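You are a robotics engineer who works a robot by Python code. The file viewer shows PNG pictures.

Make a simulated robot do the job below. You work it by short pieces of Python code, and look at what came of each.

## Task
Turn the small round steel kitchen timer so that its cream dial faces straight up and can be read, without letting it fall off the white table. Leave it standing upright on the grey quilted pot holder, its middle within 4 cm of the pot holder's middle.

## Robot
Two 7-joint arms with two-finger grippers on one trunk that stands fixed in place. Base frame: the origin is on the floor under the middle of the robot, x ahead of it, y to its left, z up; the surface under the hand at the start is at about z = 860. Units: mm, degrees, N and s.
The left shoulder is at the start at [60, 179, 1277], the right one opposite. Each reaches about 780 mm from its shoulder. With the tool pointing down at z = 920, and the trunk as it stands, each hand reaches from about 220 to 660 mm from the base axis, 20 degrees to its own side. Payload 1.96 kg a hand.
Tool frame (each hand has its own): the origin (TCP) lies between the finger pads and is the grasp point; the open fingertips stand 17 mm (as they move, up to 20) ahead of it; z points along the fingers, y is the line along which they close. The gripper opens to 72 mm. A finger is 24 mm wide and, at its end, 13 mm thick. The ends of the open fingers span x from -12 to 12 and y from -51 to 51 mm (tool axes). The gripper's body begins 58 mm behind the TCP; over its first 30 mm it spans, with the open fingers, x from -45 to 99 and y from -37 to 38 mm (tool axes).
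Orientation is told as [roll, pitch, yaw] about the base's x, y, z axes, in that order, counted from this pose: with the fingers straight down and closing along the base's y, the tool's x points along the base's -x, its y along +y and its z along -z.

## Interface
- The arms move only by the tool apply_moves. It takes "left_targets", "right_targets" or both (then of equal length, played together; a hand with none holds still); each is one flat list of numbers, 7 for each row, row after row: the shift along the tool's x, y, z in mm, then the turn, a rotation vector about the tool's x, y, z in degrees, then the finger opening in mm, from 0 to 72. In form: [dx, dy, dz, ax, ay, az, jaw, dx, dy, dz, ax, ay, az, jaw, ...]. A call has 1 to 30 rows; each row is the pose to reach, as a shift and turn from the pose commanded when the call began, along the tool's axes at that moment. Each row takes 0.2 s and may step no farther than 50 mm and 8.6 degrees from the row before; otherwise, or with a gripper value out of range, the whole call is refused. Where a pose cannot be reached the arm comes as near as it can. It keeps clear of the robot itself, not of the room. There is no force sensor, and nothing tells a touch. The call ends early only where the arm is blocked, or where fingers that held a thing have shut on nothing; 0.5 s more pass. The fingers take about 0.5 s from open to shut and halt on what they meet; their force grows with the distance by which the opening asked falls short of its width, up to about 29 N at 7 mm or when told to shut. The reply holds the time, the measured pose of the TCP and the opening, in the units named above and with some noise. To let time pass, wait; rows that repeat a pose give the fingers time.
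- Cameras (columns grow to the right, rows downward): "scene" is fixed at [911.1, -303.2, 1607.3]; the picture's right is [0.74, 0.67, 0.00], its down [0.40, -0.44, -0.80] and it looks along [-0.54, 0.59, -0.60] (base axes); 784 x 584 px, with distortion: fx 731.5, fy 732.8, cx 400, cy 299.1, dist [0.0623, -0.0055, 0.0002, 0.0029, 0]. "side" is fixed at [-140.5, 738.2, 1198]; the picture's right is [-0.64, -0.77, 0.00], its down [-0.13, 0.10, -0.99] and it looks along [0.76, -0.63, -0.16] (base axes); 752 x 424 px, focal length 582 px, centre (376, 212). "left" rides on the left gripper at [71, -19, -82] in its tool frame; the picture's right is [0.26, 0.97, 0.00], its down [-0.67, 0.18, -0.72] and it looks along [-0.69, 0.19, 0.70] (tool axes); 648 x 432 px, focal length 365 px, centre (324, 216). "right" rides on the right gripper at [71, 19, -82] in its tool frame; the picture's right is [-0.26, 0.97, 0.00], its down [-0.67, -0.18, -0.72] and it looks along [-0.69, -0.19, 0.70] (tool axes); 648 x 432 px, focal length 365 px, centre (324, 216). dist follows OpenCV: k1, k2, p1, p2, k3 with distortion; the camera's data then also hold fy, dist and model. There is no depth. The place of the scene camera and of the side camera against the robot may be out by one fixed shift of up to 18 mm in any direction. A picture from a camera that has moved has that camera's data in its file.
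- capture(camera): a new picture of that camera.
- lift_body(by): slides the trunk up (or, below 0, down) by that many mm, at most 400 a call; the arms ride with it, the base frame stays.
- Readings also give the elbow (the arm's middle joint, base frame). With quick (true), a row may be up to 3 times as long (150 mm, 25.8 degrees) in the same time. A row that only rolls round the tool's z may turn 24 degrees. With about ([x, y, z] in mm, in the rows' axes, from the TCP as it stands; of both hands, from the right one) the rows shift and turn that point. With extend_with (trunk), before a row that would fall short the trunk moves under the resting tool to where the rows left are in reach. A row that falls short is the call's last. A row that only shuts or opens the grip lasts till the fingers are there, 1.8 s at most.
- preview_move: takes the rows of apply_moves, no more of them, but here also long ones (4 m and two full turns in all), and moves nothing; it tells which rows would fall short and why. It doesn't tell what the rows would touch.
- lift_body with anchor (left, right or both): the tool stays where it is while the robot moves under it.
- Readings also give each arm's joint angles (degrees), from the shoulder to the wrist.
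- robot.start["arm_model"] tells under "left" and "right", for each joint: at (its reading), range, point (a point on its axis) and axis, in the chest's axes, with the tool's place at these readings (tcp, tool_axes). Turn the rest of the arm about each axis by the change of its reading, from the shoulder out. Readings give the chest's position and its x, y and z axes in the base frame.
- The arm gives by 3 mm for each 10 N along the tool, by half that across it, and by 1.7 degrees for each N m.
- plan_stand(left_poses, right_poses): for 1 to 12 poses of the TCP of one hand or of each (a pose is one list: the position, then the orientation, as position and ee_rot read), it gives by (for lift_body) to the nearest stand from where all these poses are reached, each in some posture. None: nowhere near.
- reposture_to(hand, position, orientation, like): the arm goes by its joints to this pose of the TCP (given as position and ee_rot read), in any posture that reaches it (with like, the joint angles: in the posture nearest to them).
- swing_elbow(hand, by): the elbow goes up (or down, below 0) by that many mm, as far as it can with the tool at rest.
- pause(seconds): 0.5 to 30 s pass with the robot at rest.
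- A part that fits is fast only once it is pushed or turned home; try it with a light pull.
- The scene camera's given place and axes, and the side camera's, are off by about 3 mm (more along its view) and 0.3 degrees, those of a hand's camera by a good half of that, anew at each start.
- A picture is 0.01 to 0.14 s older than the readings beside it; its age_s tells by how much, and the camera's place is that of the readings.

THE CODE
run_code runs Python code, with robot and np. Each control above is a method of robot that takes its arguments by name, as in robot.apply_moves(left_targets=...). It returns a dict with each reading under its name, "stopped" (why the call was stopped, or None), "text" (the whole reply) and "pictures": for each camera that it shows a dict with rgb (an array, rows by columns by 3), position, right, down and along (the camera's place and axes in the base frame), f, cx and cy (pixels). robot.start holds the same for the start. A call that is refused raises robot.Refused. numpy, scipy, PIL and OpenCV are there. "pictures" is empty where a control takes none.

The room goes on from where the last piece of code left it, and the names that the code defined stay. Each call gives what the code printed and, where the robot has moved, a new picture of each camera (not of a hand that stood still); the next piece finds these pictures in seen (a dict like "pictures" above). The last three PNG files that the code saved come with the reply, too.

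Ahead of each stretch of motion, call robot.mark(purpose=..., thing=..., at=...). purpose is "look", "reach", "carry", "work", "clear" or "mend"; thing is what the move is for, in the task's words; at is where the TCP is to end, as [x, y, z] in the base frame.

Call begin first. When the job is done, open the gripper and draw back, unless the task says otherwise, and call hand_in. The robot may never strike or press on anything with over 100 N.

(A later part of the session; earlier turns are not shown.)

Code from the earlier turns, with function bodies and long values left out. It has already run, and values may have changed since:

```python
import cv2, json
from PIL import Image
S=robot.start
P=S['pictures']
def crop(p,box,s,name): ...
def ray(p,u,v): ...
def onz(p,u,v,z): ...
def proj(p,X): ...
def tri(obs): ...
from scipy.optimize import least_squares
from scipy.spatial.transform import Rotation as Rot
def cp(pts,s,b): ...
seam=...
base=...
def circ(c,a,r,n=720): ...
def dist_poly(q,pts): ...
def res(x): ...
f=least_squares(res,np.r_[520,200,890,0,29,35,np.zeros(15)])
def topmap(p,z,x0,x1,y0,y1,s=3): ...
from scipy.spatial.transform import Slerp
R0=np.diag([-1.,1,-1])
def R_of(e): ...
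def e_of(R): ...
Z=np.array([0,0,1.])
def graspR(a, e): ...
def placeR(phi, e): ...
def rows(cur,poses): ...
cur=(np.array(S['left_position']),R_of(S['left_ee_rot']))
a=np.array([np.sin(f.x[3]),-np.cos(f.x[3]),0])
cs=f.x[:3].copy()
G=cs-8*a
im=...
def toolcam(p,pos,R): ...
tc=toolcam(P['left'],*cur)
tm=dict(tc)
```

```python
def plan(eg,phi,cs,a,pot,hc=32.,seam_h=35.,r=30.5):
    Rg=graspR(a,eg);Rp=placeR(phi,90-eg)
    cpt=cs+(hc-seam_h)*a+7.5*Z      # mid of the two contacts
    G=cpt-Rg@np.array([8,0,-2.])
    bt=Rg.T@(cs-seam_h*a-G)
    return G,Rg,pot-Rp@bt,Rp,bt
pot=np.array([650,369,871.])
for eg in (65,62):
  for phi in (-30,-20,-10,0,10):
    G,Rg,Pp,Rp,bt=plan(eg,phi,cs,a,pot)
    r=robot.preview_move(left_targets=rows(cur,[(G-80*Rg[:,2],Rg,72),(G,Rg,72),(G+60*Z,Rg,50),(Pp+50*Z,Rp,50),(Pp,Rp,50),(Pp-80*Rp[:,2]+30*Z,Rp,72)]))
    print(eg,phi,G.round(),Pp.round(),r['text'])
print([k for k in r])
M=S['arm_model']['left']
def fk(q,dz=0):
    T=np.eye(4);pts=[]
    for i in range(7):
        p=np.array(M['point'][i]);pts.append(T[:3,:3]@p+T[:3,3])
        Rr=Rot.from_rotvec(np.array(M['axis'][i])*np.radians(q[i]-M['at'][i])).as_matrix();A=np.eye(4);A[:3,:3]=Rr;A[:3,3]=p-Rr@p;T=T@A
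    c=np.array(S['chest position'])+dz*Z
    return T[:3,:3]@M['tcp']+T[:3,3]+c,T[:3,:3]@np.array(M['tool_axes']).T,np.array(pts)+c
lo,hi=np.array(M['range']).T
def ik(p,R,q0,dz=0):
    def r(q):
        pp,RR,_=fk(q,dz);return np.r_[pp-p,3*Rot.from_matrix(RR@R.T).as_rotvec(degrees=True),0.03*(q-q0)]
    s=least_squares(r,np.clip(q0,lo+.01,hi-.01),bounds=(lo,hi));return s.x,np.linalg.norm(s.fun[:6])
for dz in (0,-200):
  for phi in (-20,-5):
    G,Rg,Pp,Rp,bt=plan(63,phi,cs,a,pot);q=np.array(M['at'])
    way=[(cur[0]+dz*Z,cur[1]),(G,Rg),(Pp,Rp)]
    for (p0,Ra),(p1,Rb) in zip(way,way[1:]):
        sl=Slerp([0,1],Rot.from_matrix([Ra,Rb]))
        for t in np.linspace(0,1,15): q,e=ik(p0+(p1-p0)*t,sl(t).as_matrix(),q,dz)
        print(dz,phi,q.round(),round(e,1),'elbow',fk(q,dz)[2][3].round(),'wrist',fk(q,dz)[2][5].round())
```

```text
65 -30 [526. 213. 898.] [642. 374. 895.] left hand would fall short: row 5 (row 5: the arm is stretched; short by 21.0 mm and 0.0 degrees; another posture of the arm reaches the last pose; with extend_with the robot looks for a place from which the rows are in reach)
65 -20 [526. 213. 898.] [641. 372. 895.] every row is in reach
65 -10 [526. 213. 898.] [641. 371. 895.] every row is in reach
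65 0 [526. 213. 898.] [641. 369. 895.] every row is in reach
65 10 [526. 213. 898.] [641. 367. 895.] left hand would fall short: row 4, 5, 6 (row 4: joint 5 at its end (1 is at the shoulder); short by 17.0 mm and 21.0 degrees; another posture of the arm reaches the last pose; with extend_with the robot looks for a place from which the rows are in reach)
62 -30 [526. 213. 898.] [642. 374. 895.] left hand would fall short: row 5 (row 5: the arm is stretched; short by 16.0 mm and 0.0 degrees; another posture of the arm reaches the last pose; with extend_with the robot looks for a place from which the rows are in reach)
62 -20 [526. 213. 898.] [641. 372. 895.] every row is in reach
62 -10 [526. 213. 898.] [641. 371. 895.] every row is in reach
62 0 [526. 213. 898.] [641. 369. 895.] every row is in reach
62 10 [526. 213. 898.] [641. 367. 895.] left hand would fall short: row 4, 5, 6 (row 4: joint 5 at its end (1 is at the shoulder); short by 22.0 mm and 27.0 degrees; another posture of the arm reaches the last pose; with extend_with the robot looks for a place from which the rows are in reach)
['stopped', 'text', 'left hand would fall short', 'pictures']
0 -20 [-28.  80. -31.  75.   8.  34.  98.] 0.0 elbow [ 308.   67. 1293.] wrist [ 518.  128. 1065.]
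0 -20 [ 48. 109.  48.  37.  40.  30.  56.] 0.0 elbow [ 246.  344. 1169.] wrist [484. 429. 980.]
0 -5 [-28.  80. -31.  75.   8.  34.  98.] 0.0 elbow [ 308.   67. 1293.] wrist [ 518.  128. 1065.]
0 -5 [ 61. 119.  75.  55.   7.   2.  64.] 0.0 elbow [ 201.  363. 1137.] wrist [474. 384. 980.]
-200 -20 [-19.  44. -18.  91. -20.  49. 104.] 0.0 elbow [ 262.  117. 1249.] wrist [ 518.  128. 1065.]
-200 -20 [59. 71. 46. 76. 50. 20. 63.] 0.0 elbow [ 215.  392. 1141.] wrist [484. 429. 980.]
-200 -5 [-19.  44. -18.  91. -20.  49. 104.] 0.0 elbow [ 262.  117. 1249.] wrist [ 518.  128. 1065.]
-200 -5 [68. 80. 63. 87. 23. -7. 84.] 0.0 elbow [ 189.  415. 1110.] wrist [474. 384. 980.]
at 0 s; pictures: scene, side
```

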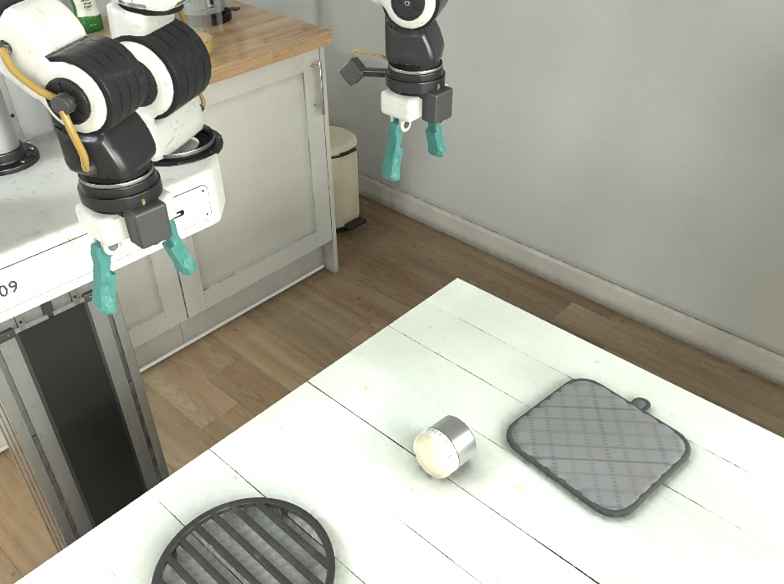

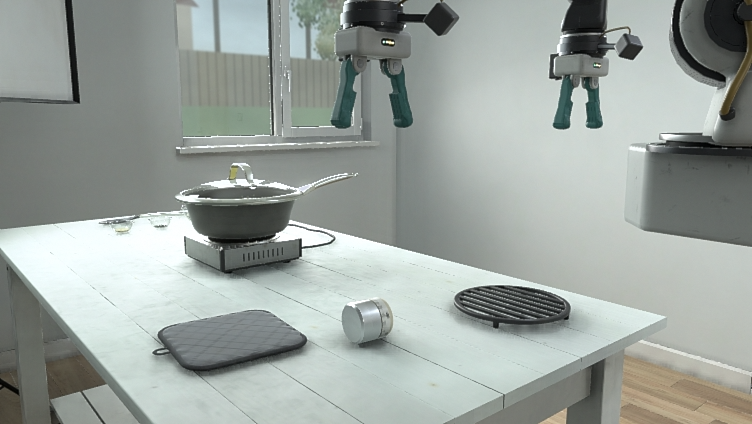

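```python
from math import comb
def ease(n,k=0.25):
    t=(np.arange(n)+.5)/n;v=np.minimum(1,np.minimum(t,1-t)/k);return np.cumsum(v)/v.sum()
def bez(C,t): n=len(C)-1;return sum(comb(n,i)*t**i*(1-t)**(n-i)*np.array(c) for i,c in enumerate(C))
def path(C,Ra,Rb,n,jaw,rt=lambda t:t):
    sl=Slerp([0,1],Rot.from_matrix([Ra,Rb]))
    return [(bez(C,t),sl(float(np.clip(rt(t),0,1))).as_matrix(),jaw) for t in ease(n)]
def steps(poses):
    L=[(cur[0],cur[1],0)]+poses
    return max(np.linalg.norm(b[0]-a_[0]) for a_,b in zip(L,L[1:])),max(np.degrees(Rot.from_matrix(a_[1].T@b[1]).magnitude()) for a_,b in zip(L,L[1:]))
def go(poses):
    global cur,last
    last=robot.apply_moves(left_targets=rows(cur,poses));print(last['text'])
    cur=(poses[-1][0].copy(),poses[-1][1].copy())
    print('aim',cur[0].round(1),e_of(cur[1]).round(1),'stopped',last['stopped']);return last
EG=63
G,Rg,Pp,Rp,bt=plan(EG,-10,cs,a,pot)
pre=G-65*Rg[:,2]
ps=path([cur[0],pre-110*Rg[:,2],pre],cur[1],Rg,15,72)
print(steps(ps));pv=robot.preview_move(left_targets=rows(cur,ps))['text'];print(pv)
if 'every row' in pv:
    robot.mark(purpose='reach',thing='kitchen timer',at=[float(v) for v in G])
    go(ps)
```

```text
(np.float64(41.24360930346356), np.float64(7.821412408034906))
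every row is in reach
time_s: 4.2
left_position: [519.3, 184.7, 958.0]
left_ee_rot: [0.2, -27.0, 84.4]
left_finger_gap: 71.9
left_joint angles: [-28.0, 66.7, -24.4, 83.5, -6.8, 37.7, 106.8]
left_elbow: [294.3, 71.6, 1358.3]
right_position: [339.2, -38.4, 1197.0]
right_ee_rot: [0.0, 0.1, 0.1]
right_finger_gap: 72.0
right_joint angles: [-22.2, 1.0, 4.8, 125.8, -0.2, 53.2, 27.1]
right_elbow: [94.4, -161.7, 1548.1]
left joints allow a turn about the tool's z of: [310.0, -30.0]
trunk travel left (down, up): [-822.0, 168.0]
chest position: [2.0, 0.3, 1276.4]
chest axes: [[1.0, 0.0, -0.0018], [0.0, 1.0, 0.0], [0.0018, 0.0, 1.0]]
aim [523.1 183.4 955.9] [ -0.  -27.   84.7] stopped None
at 4 s; pictures: scene, left, side
```

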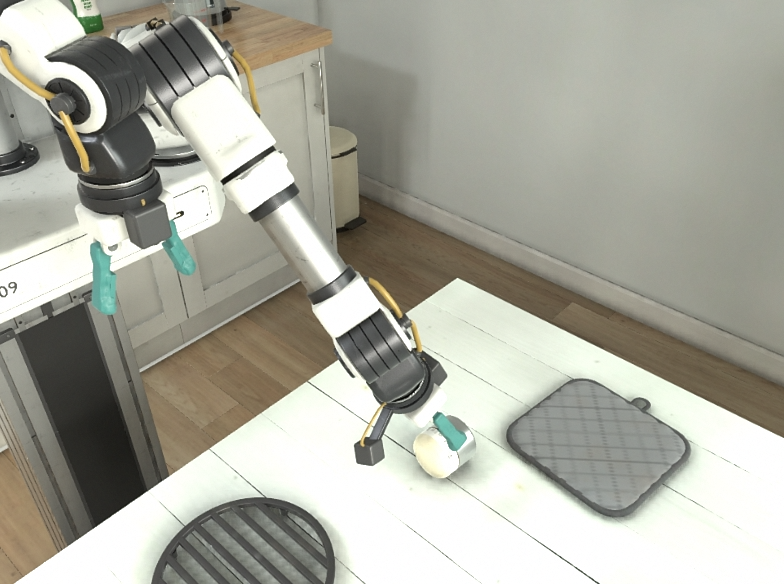

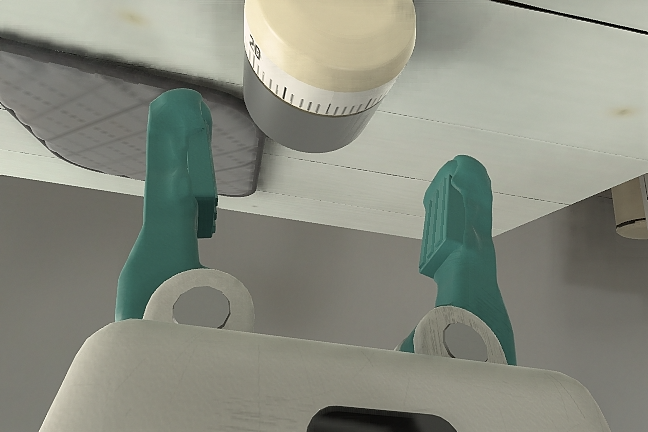

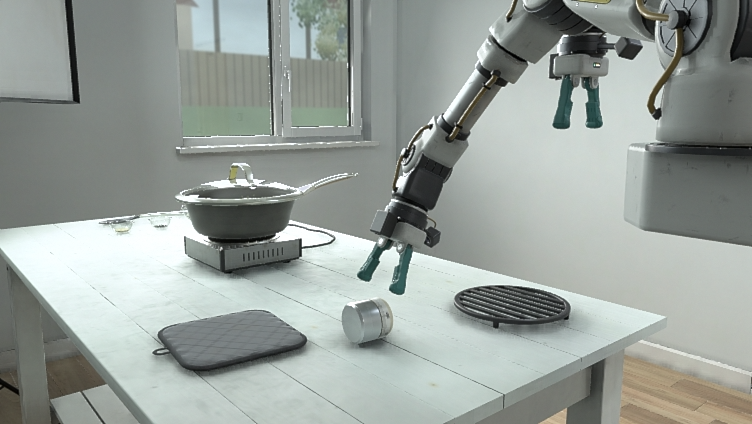

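```python
c1=robot.capture(camera='left');print(c1['text'])
Q=dict(seen);Q['left']=c1['pictures']['left']
print({k:v for k,v in Q['left'].items() if k!='rgb'})
def overlay(p,box,s,curves,name,gam=1):
    im=np.array(Image.fromarray(p['rgb']).crop(box).resize(((box[2]-box[0])*s,(box[3]-box[1])*s),Image.BICUBIC))
    im=np.clip((im/255.)**gam*255,0,255).astype(np.uint8)
    for X in curves:
        for u,v in (proj(p,X)-box[:2]+.5)*s-.5: cv2.circle(im,(int(round(u)),int(round(v))),1,(255,0,0),-1)
    Image.fromarray(im).save(name)
overlay(Q['left'],(225,0,435,170),6,[circ(cs,a,30.8,120),circ(cs-31.4*a,a,30.8,120)],'a.png')
crop(Q['side'],(330,200,450,360),7,'b.png')
crop(Q['scene'],(345,345,495,495),7,'c.png')
```

```text
taken
{'position': array([529.9,  83.3, 997. ]), 'right': array([-0.9835, -0.1389, -0.1164]), 'down': array([-0.1532,  0.2931,  0.9438]), 'along': array([-0.0971,  0.9459, -0.3095]), 'f': 365.4, 'cx': 324.0, 'cy': 216.0, 'age_s': 0.041}
at 4 s; pictures: a.png, b.png, c.png
```

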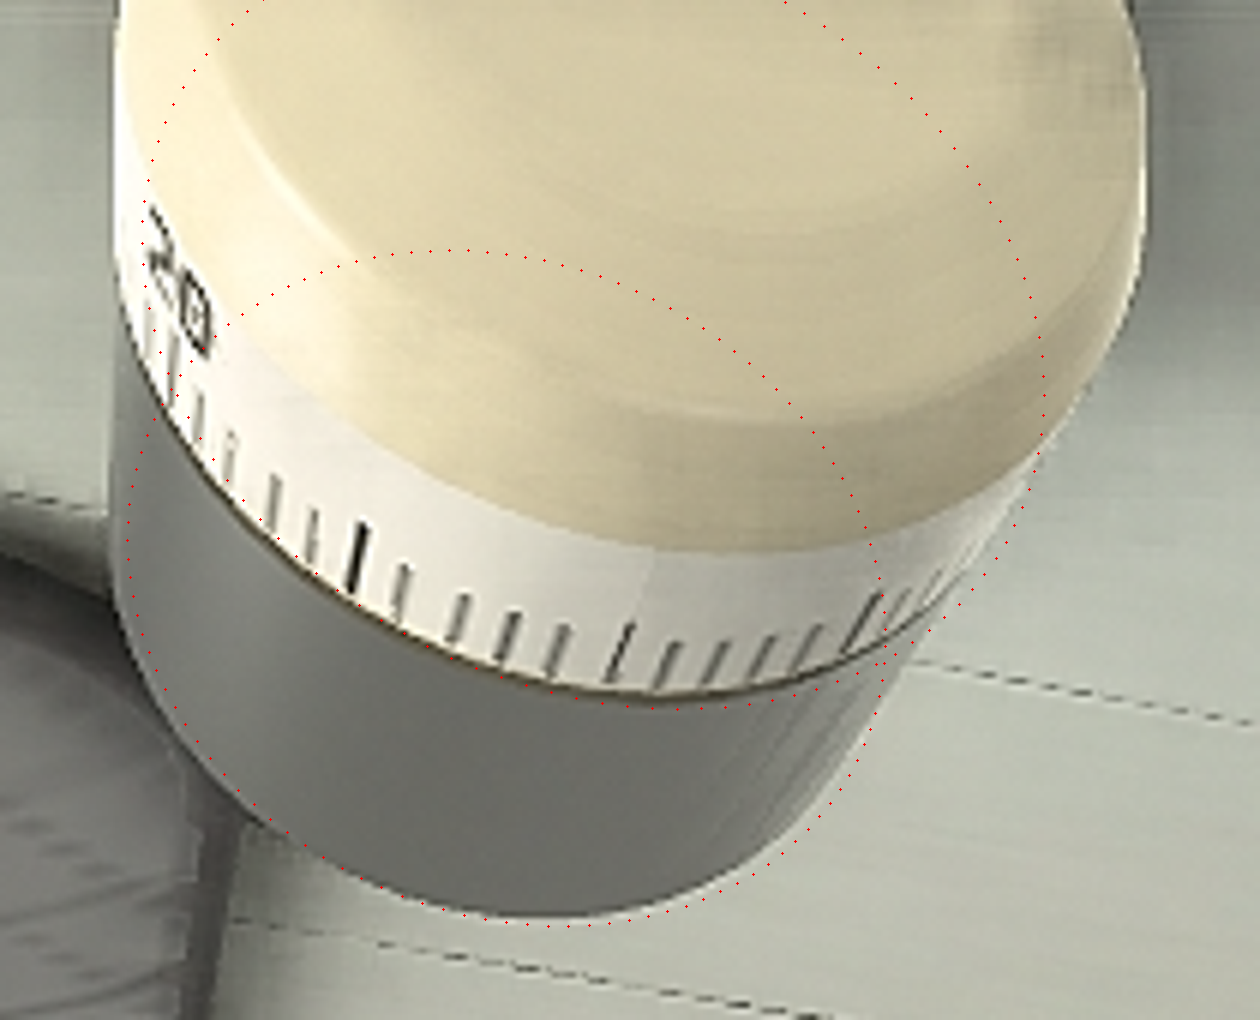

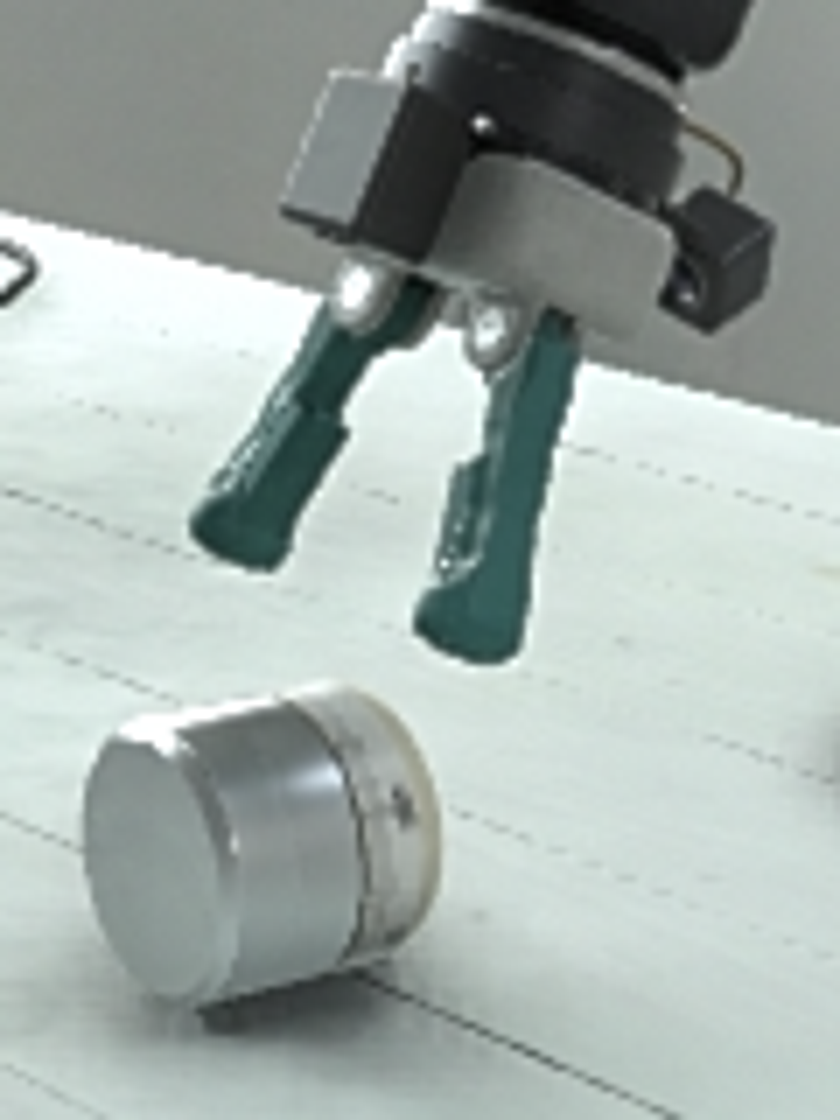

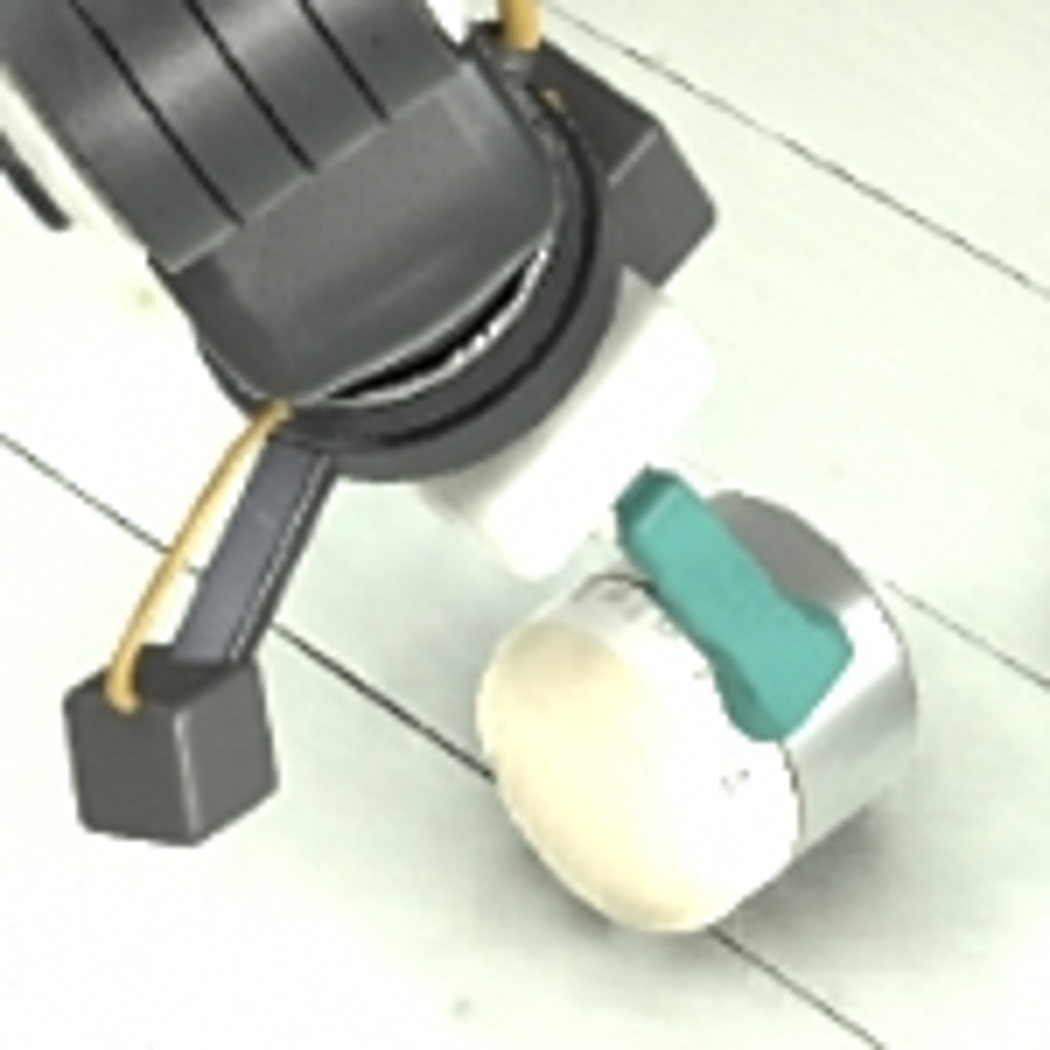

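```python
m1=(np.array(last['left_position']),R_of(last['left_ee_rot']))
m0=(np.array(S['left_position']),R_of(S['left_ee_rot']))
print(toolcam(Q['left'],*m1)['position'],tc['position'])
seam2=cp([(125,315),(160,398),(220,487),(300,565),(400,632),(500,674),(600,695),(700,695),(800,674),(880,643),(935,605)],6,(225,0))
base2=cp([(112,570),(135,665),(185,750),(250,818),(340,872),(440,906),(540,917),(640,904),(730,868),(800,812),(850,748)],6,(225,0))
cap2=cp([(128,120),(165,225),(240,335),(340,425),(450,492),(560,531),(660,547),(760,551),(860,537),(950,507),(1020,462)],6,(225,0))
padpx=np.array([cp((420,462),4,(110,80)),cp((408,628),4,(110,80)),cp((220,635),4,(390,80)),cp((117,768),4,(390,80))])
def adj(p,R,d,w):
    q=dict(p);q['position']=p['position']+R@d;W=Rot.from_rotvec(R@np.radians(w)).as_matrix()
    for k in('right','down','along'):q[k]=W@p[k]
    return q
def res2(x):
    c=x[:3];a=np.array([np.sin(x[3]),-np.cos(x[3]),0]);r=x[4];L=x[5];I=np.eye(3);z3=np.zeros(3)
    C={'scene':adj(P['scene'],I,x[6:9]+x[9:12],z3),'side':adj(P['side'],I,x[6:9]+x[12:15],z3),'left':adj(P['left'],m0[1],x[15:18],x[21:24]),'right':adj(P['right'],I,x[18:21],z3)}
    o=[]
    for k in seam:
        o+=list(dist_poly(proj(C[k],circ(c,a,r)),seam[k])/0.4)
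        o+=list(dist_poly(proj(C[k],circ(c-a*L,a,r)),base[k])/0.8)
    q=adj(Q['left'],m1[1],x[15:18]+x[29:32],x[21:24])
    o+=list(dist_poly(proj(q,circ(c,a,r)),seam2)/.6)+list(dist_poly(proj(q,circ(c-a*L,a,r)),base2)/.8)+list(dist_poly(proj(q,circ(c+a*x[27],a,x[28])),cap2)/.8)
    w,h,z=x[24:27]
    o+=list((proj(adj(tc,I,x[15:18],x[21:24]),np.array([[w,-h,z],[-w,-h,z],[w,h,z],[-w,h,z]]))-padpx).ravel()/.7)
    o+=list(x[6:9]/9)+list(x[9:15]/5)+list(x[15:18]/1.8)+list(x[18:21]/2.2)+list(x[21:24]/.2)+list(x[29:32]/.7)
    return o
f2=least_squares(res2,np.r_[f.x[:15],0,-1,0,f.x[18:21],0,0,0,8,30,-17,13,30,0,0,0])
np.set_printoptions(suppress=True)
print(f2.x.round(2),np.degrees(f2.x[3]),f2.cost)
cs2=f2.x[:3];a2=np.array([np.sin(f2.x[3]),-np.cos(f2.x[3]),0]);r2=f2.x[4]
sideC=lambda p:adj(p,np.eye(3),f2.x[6:9]+f2.x[12:15],np.zeros(3));sceneC=lambda p:adj(p,np.eye(3),f2.x[6:9]+f2.x[9:12],np.zeros(3))
leftC=lambda p,R:adj(p,R,f2.x[15:18],f2.x[21:24])
face=cp([(215,208),(270,220),(330,300),(362,400),(350,520),(310,572),(250,545),(195,450),(172,340),(180,260)],10,(325,285))
g=least_squares(lambda y:dist_poly(proj(sideC(P['side']),circ(cs2-a2*y[0],a2,y[1])),face),[35,27]);print('base face',g.x,g.fun.round(1))
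overlay(leftC(P['left'],m0[1]),(140,45,230,115),10,[circ(cs2,a2,r2,120),circ(cs2-g.x[0]*a2,a2,g.x[1],120)],'a.png')
overlay(sideC(P['side']),(325,285,415,360),10,[circ(cs2,a2,r2,120),circ(cs2-g.x[0]*a2,a2,g.x[1],120)],'b.png')
# heights by texture agreement
def ncc_h(cams,box,zs):
    out=[]
    for z in zs:
        xs=np.arange(box[0],box[1],.7);ys=np.arange(box[2],box[3],.7);Y,X=np.meshgrid(ys,xs);ims=[]
        for p in cams:
            uv=proj(p,np.c_[X.ravel(),Y.ravel(),np.full(X.size,z)]).astype(np.float32).reshape(*X.shape,2)
            im=cv2.remap(p['rgb'].mean(2).astype(np.float32),uv[...,0],uv[...,1],cv2.INTER_LINEAR);im=cv2.GaussianBlur(im,(0,0),2)-cv2.GaussianBlur(im,(0,0),8);ims.append(im/np.linalg.norm(im))
        out.append((float(z),round(float((ims[0]*ims[1]).sum()),2)))
    return out
print('pot',ncc_h([sceneC(P['scene']),leftC(P['left'],m0[1])],(600,700,320,420),np.arange(862,878,1)))
print('table',ncc_h([sceneC(P['scene']),leftC(P['left'],m0[1])],(450,520,345,480),np.arange(852,866,1)))
```

```text
[ 71.2895987  -20.16460963 -80.16546411] [ 71.6        -18.44099466 -80.76793743]
[527.52 201.08 889.86  -0.09  30.9   31.43   5.01   0.02  -1.06   0.39
  -1.26  -0.42   1.16   1.27   0.1   -1.4   -1.6   -0.1    3.25  -0.64
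   0.86   0.    -0.12  -0.02   7.69  29.68 -18.03  14.66  30.89   0.26
   0.55   0.19] -4.905911241248566 18.672881246074382
base face [35.01339256 27.15564654] [0.8 0.  0.3 0.  0.4 0.1 0.4 0.5 0.1 0.3]
pot [(862.0, -0.04), (863.0, 0.02), (864.0, 0.02), (865.0, -0.02), (866.0, -0.04), (867.0, -0.02), (868.0, 0.09), (869.0, 0.34), (870.0, 0.7), (871.0, 0.96), (872.0, 0.89), (873.0, 0.56), (874.0, 0.22), (875.0, 0.03), (876.0, -0.05), (877.0, -0.05)]
table [(852.0, -0.36), (853.0, -0.35), (854.0, -0.25), (855.0, -0.07), (856.0, 0.2), (857.0, 0.51), (858.0, 0.78), (859.0, 0.92), (860.0, 0.89), (861.0, 0.7), (862.0, 0.4), (863.0, 0.09), (864.0, -0.17), (865.0, -0.32)]
at 4 s; pictures: a.png, b.png
```

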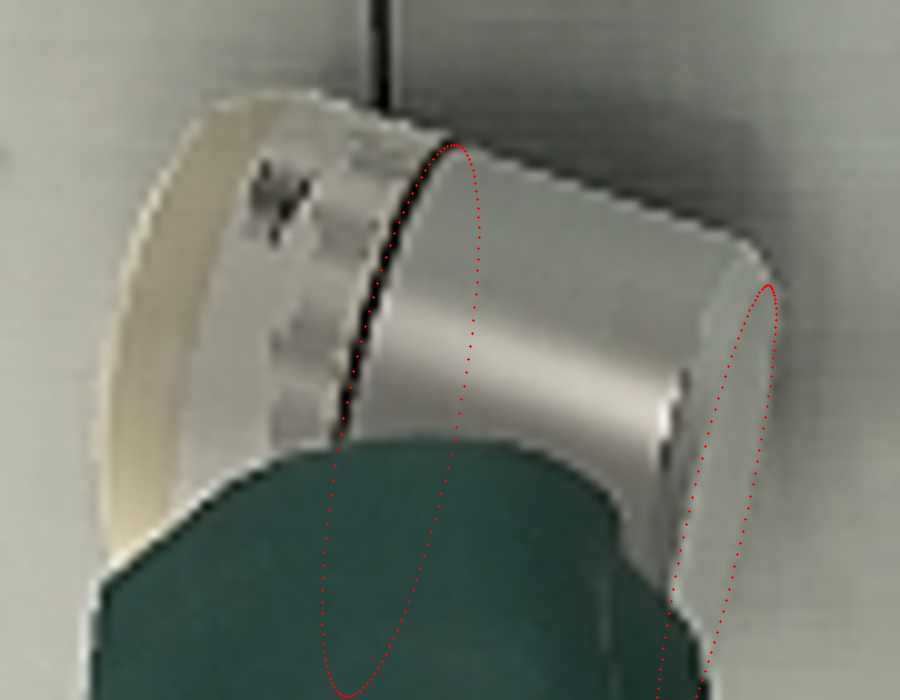

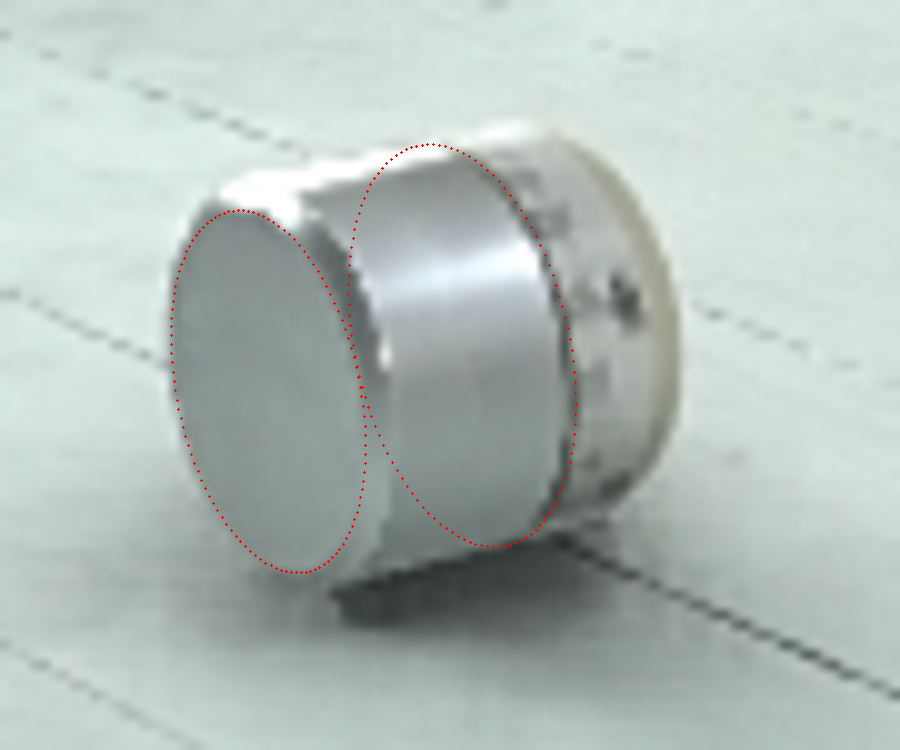

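```python
pot=np.array([652,369,871.2])
G,Rg,Pp,Rp,bt=plan(EG,-10,cs2,a2,pot,hc=32.5)
cur=(np.array([520.,184.7,957.5]),R_of([0.1,-27,84.5]))
ps=path([cur[0],G-42*Rg[:,2],G-21*Rg[:,2],G],cur[1],Rg,6,72)
print(G,steps(ps))
robot.mark(purpose='reach',thing='kitchen timer',at=[float(v) for v in G])
go(ps);
```

```text
[528.41994358 211.57777517 899.21321454] (np.float64(14.391935722753175), np.float64(0.11911650241379547))
time_s: 5.7
left_position: [528.6, 212.6, 897.6]
left_ee_rot: [-0.1, -27.1, 85.3]
left_finger_gap: 71.9
left_joint angles: [-22.9, 78.0, -23.8, 73.8, -5.8, 35.0, 106.6]
left_elbow: [312.3, 86.4, 1303.2]
right_position: [339.2, -38.2, 1197.1]
right_ee_rot: [-0.1, 0.1, 0.1]
right_finger_gap: 72.0
right_joint angles: [-22.2, 1.0, 4.8, 125.9, -0.2, 53.2, 27.1]
right_elbow: [94.4, -161.7, 1548.1]
left joints allow a turn about the tool's z of: [310.0, -50.0]
trunk travel left (down, up): [-822.0, 168.0]
chest position: [2.2, 0.5, 1276.4]
chest axes: [[1.0, 0.0, -0.002], [0.0, 1.0, -0.0001], [0.002, 0.0001, 1.0]]
aim [528.4 211.6 899.2] [ -0.  -27.   85.1] stopped None
at 6 s; pictures: scene, left, side
```

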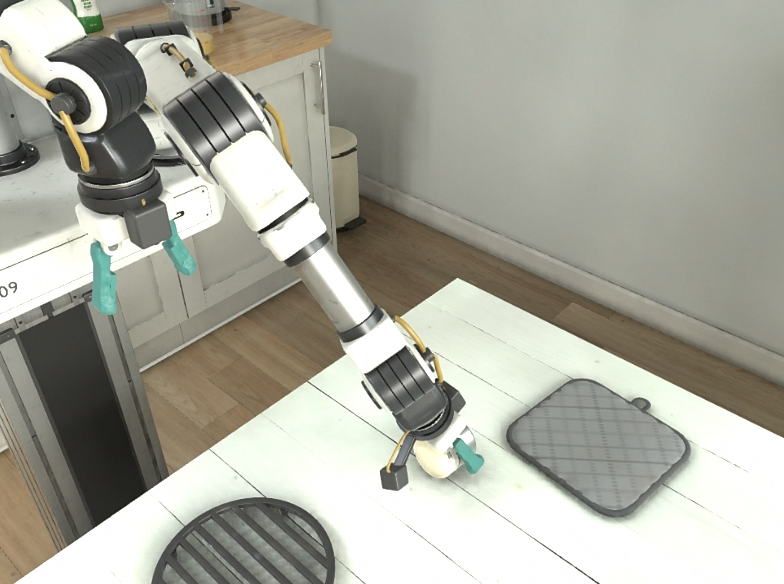

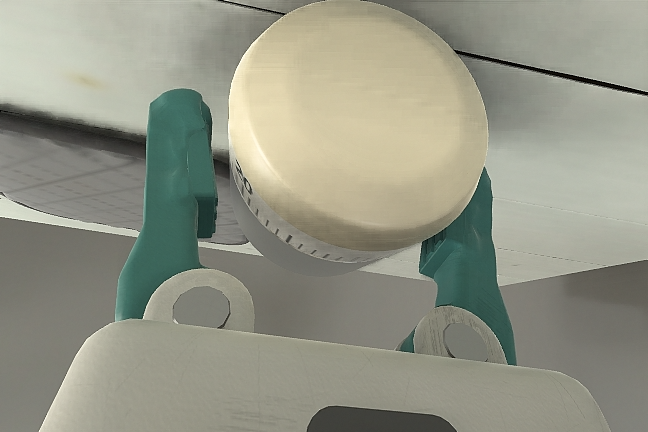

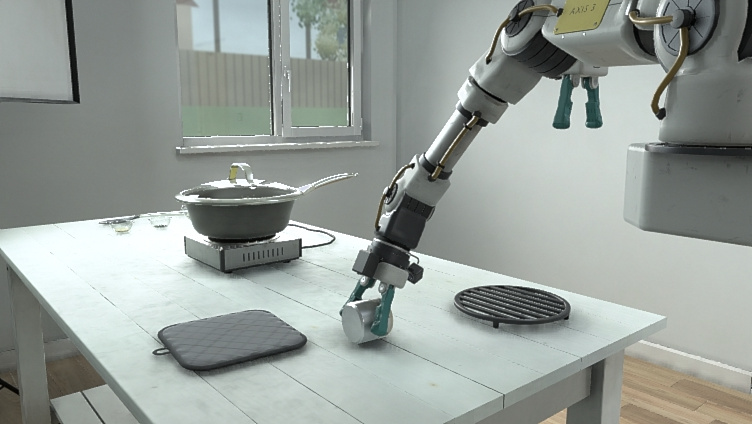

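```python
Q2=dict(seen);m2=(np.array(last['left_position']),R_of(last['left_ee_rot']))
overlay(leftC(Q2['left'],m2[1]),(190,0,510,300),4,[circ(cs2,a2,r2,120),circ(cs2-31.4*a2,a2,r2,120),circ(cs2+14.7*a2,a2,r2,120)],'a.png')
robot.mark(purpose='reach',thing='kitchen timer',at=[float(v) for v in G])
JAW=54
go([(cur[0],cur[1],JAW)]);
```

```text
time_s: 6.4
left_position: [530.0, 211.6, 897.8]
left_ee_rot: [-0.1, -27.1, 85.2]
left_finger_gap: 63.9
left_joint angles: [-22.9, 78.0, -23.7, 73.7, -5.7, 35.2, 106.6]
left_elbow: [312.3, 86.4, 1303.2]
right_position: [339.2, -38.3, 1197.0]
right_ee_rot: [-0.1, 0.1, 0.1]
right_finger_gap: 72.0
right_joint angles: [-22.2, 1.0, 4.8, 125.8, -0.2, 53.2, 27.1]
right_elbow: [94.4, -161.7, 1548.1]
left joints allow a turn about the tool's z of: [310.0, -50.0]
trunk travel left (down, up): [-822.0, 168.0]
chest position: [2.2, 0.4, 1276.4]
chest axes: [[1.0, 0.0, -0.002], [0.0, 1.0, -0.0001], [0.002, 0.0001, 1.0]]
aim [528.4 211.6 899.2] [ -0.  -27.   85.1] stopped None
at 6 s; pictures: scene, left, side, a.png
```

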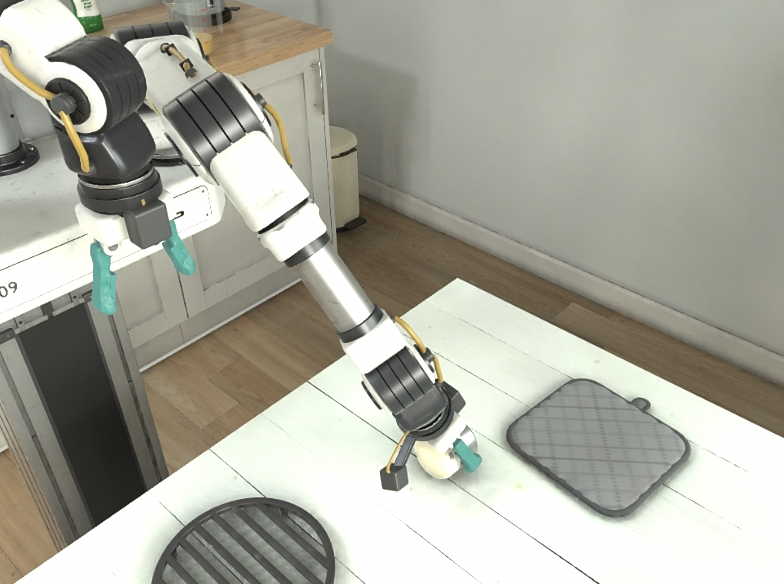

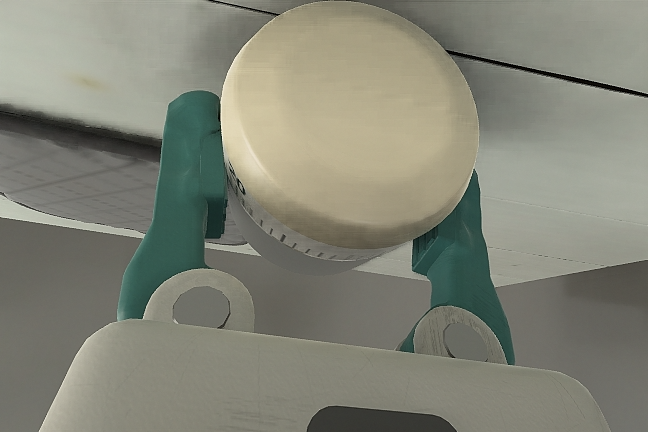

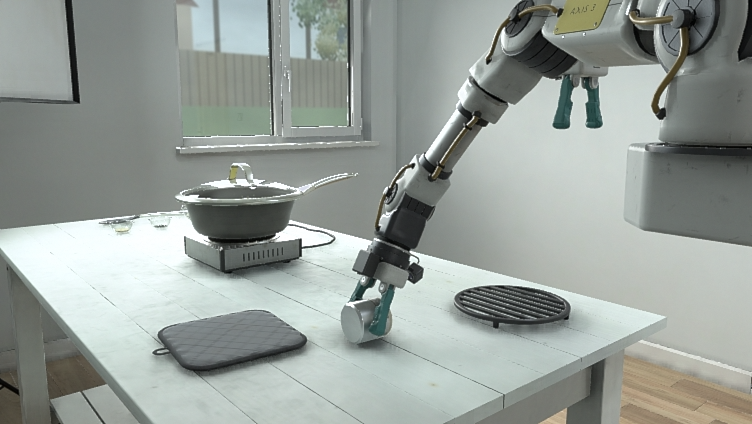

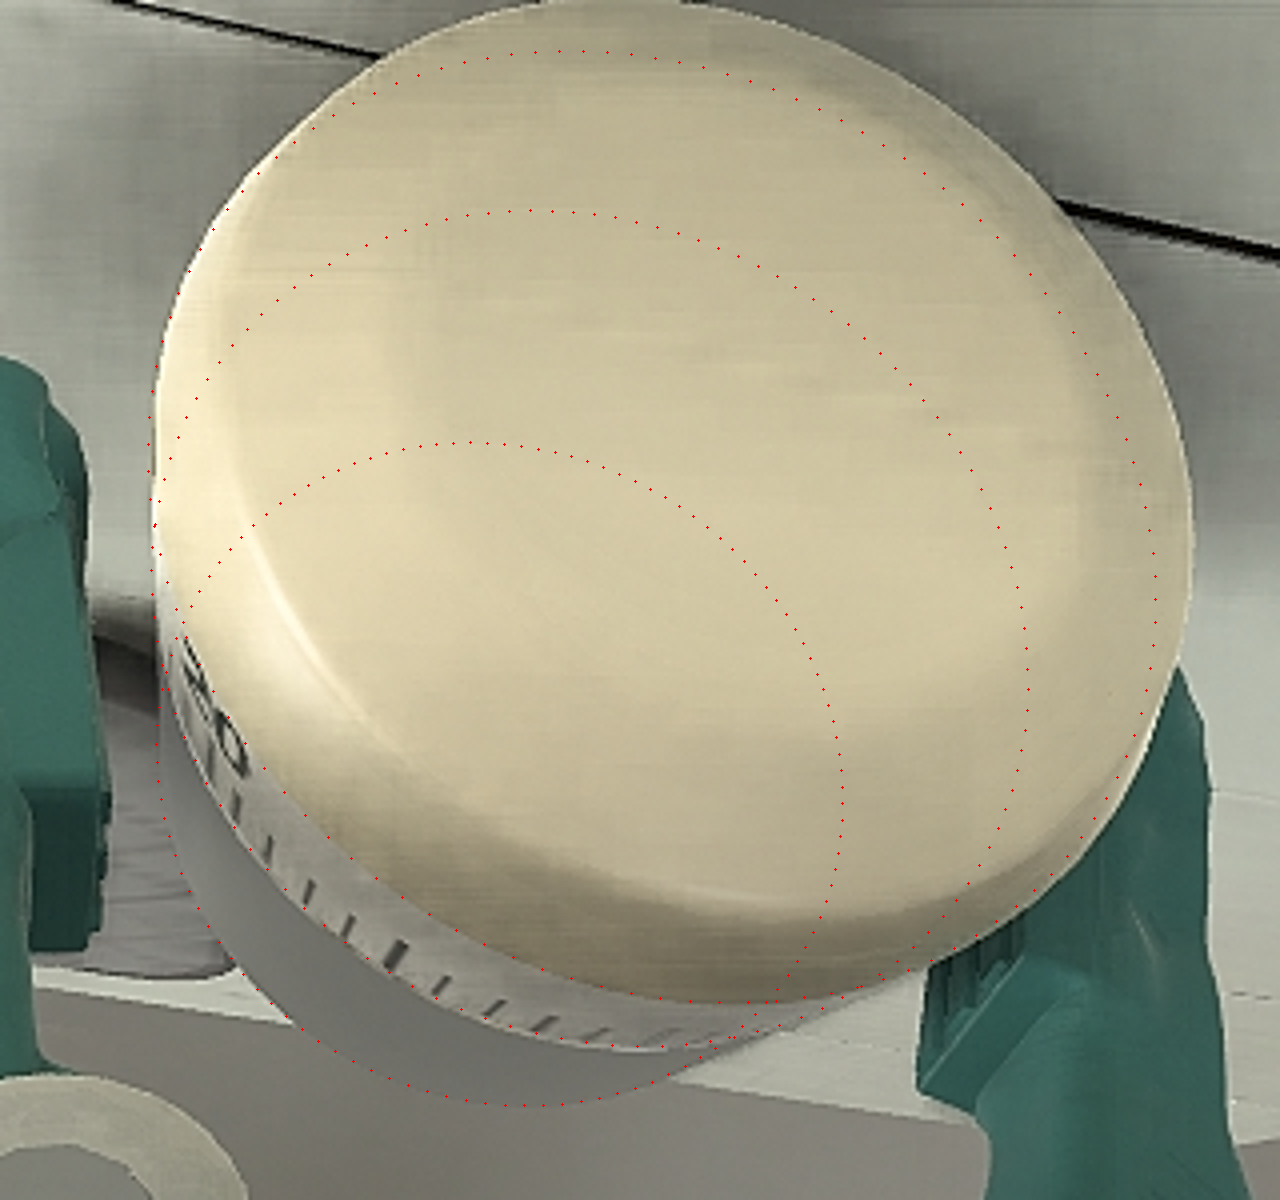

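```python
Q3=dict(seen)
cur=(np.array([529.3,212.,897.8]),R_of([-.1,-27.1,85.2]))
lift=cur[0]+np.array([3,4,35.])
pts=np.array([[x,y,z] for x in(-45,99) for y in(-37,38) for z in(-58,-88)]+[[x,y,19] for x in(-12,12) for y in(-48,48)],float)
for phi in (-15,-10,-5):
    Rp=placeR(phi,90-EG);Pp=pot-Rp@bt;hov=Pp+25*Z
    ps1=path([cur[0],cur[0]+20*Z,lift],cur[1],cur[1],4,JAW)
    ps2=path([lift,lift+[15,20,45],hov+[-5,-5,50],hov],cur[1],Rp,22,JAW)
    print(phi,steps(ps1+ps2),round(min((p+pts@R.T)[:,2].min() for p,R,_ in ps2)),robot.preview_move(left_targets=rows(cur,ps1+ps2+[(Pp,Rp,JAW),(Pp-70*Rp[:,2]+40*Z,Rp,72)]))['text'])
robot.mark(purpose='carry',thing='kitchen timer',at=[float(v) for v in lift])
go(ps1);
```

```text
-15 (np.float64(15.888159679979792), np.float64(6.910509872464216)) 901 every row is in reach
-10 (np.float64(15.820290738028818), np.float64(7.076354086688865)) 901 every row is in reach
-5 (np.float64(15.755223149979052), np.float64(7.247753755522752)) 901 every row is in reach
time_s: 7.7
left_position: [532.0, 215.4, 933.9]
left_ee_rot: [0.0, -27.1, 85.2]
left_finger_gap: 63.9
left_joint angles: [-23.2, 71.9, -24.4, 78.1, -6.0, 36.3, 104.4]
left_elbow: [311.7, 85.7, 1330.7]
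right_position: [339.3, -38.2, 1197.0]
right_ee_rot: [-0.1, 0.1, 0.1]
right_finger_gap: 72.0
right_joint angles: [-22.2, 1.0, 4.8, 125.8, -0.2, 53.2, 27.1]
right_elbow: [94.4, -161.7, 1548.1]
left joints allow a turn about the tool's z of: [300.0, -70.0]
trunk travel left (down, up): [-822.0, 168.0]
chest position: [2.3, 0.5, 1276.4]
chest axes: [[1.0, 0.0, -0.0021], [0.0, 1.0, -0.0002], [0.0021, 0.0002, 1.0]]
aim [532.3 216.  932.8] [ -0.1 -27.1  85.2] stopped None
at 8 s; pictures: scene, left, side
```

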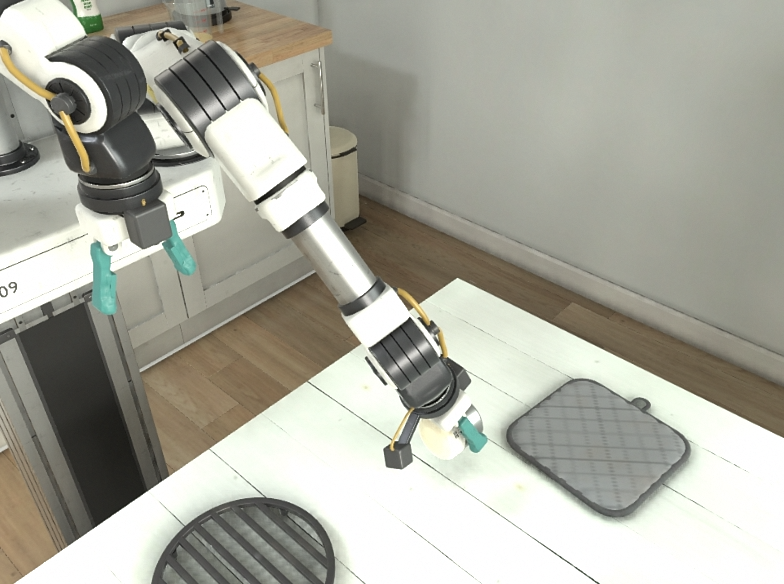

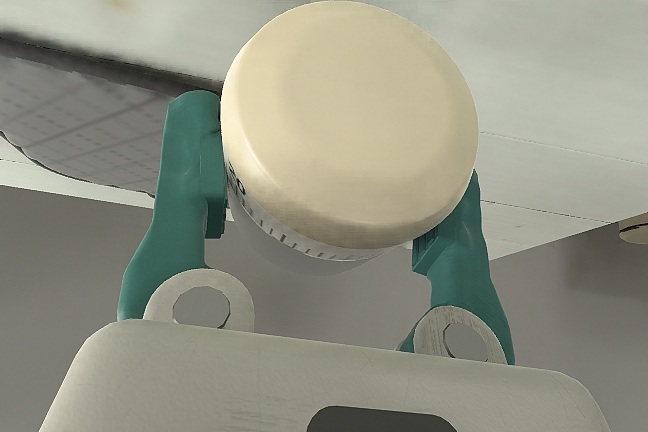

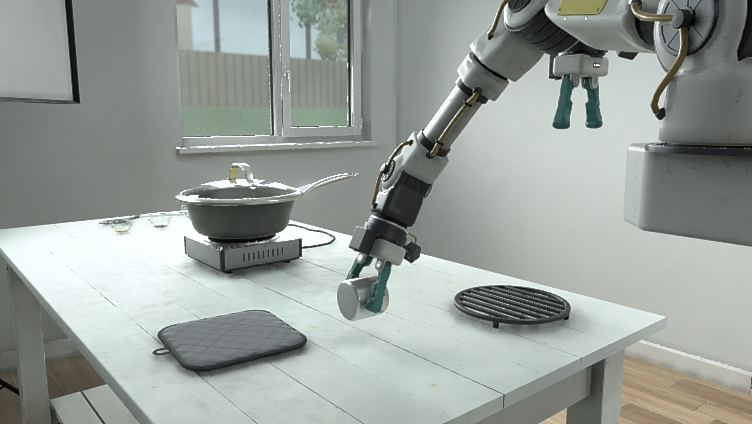

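```python
PHI=-13
Rp=placeR(PHI,90-EG);Pp=pot-Rp@bt;hov=Pp+25*Z
ps2=path([lift,lift+[15,20,45],hov+[-5,-5,50],hov],cur[1],Rp,22,JAW)
pv=robot.preview_move(left_targets=rows(cur,ps2+[(Pp,Rp,JAW)]))['text'];print(pv)
if 'every row' in pv:
    robot.mark(purpose='carry',thing='kitchen timer',at=[float(v) for v in Pp])
    go(ps2)
```

```text
every row is in reach
time_s: 13.0
left_position: [642.8, 369.9, 922.7]
left_ee_rot: [-0.1, 63.0, 166.8]
left_finger_gap: 63.3
left_joint angles: [59.8, 108.1, 62.6, 56.9, 24.7, 11.0, 58.2]
left_elbow: [212.3, 382.7, 1177.0]
right_position: [338.5, -37.2, 1197.9]
right_ee_rot: [-0.1, 0.1, 0.1]
right_finger_gap: 72.0
right_joint angles: [-22.2, 1.0, 4.8, 125.8, -0.1, 53.2, 27.0]
right_elbow: [94.4, -161.7, 1548.1]
left joints allow a turn about the tool's z of: [290.0, -140.0]
trunk travel left (down, up): [-822.0, 168.0]
chest position: [2.4, 1.2, 1277.4]
chest axes: [[1.0, 0.0, -0.0019], [0.0, 1.0, -0.0013], [0.0019, 0.0013, 1.0]]
aim [642.9 371.1 920.7] [  0.  63. 167.] stopped None
at 13 s; pictures: scene, left, side
```

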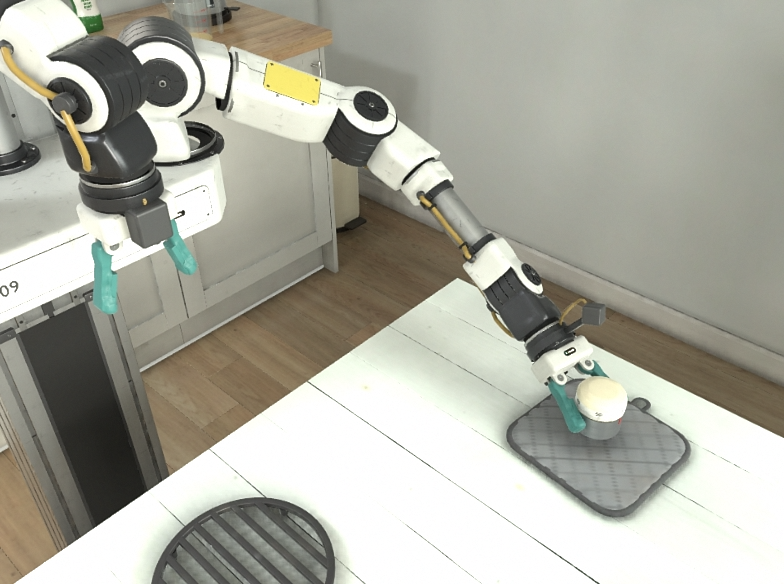

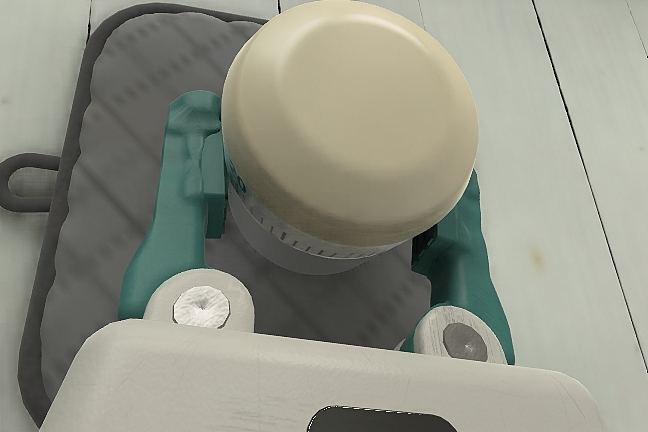

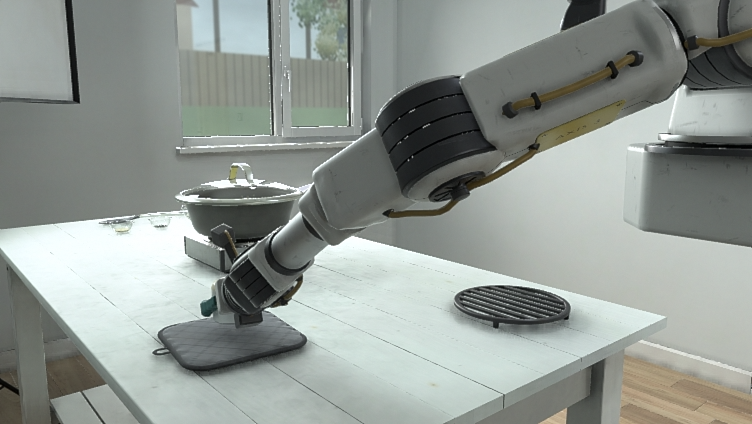

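```python
Q4=dict(seen);m4=(np.array(last['left_position']),R_of(last['left_ee_rot']))
off=np.array([71.4,-19.3,-81.])
for q,m in((P,m0),(Q,m1),(Q2,m2),(Q4,m4)): print(toolcam(q['left'],*m)['position'].round(1))
# timer relative to the hand camera at the grasp, carried over to now
def camR(p): return np.c_[p['right'],p['down'],p['along']]
A=leftC(Q3['left'],m2[1]);B=leftC(Q4['left'],m4[1]);T=camR(B)@camR(A).T
c4=B['position']+T@(cs2+[2.2,-.2,0]-A['position']);a4=T@a2
print(c4,a4,'base',c4-35*a4)
cur4=[circ(c4,a4,r2,90),circ(c4-31.4*a4,a4,r2,90),circ(c4+14.7*a4,a4,r2,90)]
overlay(B,(190,0,510,300),4,cur4,'a.png',.7)
overlay(sceneC(Q4['scene']),(520,320,660,460),8,cur4,'b.png')
print('pot',ncc_h([sceneC(P['scene']),B],(610,720,425,445),np.arange(866,876,1)))
Image.fromarray(np.hstack([topmap(p,868,520,780,250,500,3) for p in (sceneC(P['scene']),B)])).save('c.png')
```

```text
[ 71.6 -18.4 -80.8]
[ 71.3 -20.2 -80.2]
[ 70.5 -18.8 -81.1]
[ 70.  -19.  -81.3]
[650.26000051 368.27176543 931.31503484] [ 0.00152791 -0.00019663  1.00002764] base [650.20652382 368.27864749 896.31406747]
pot [(866.0, 0.03), (867.0, 0.05), (868.0, 0.09), (869.0, 0.16), (870.0, 0.22), (871.0, 0.24), (872.0, 0.21), (873.0, 0.16), (874.0, 0.1), (875.0, 0.06)]
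at 13 s; pictures: a.png, b.png, c.png
```

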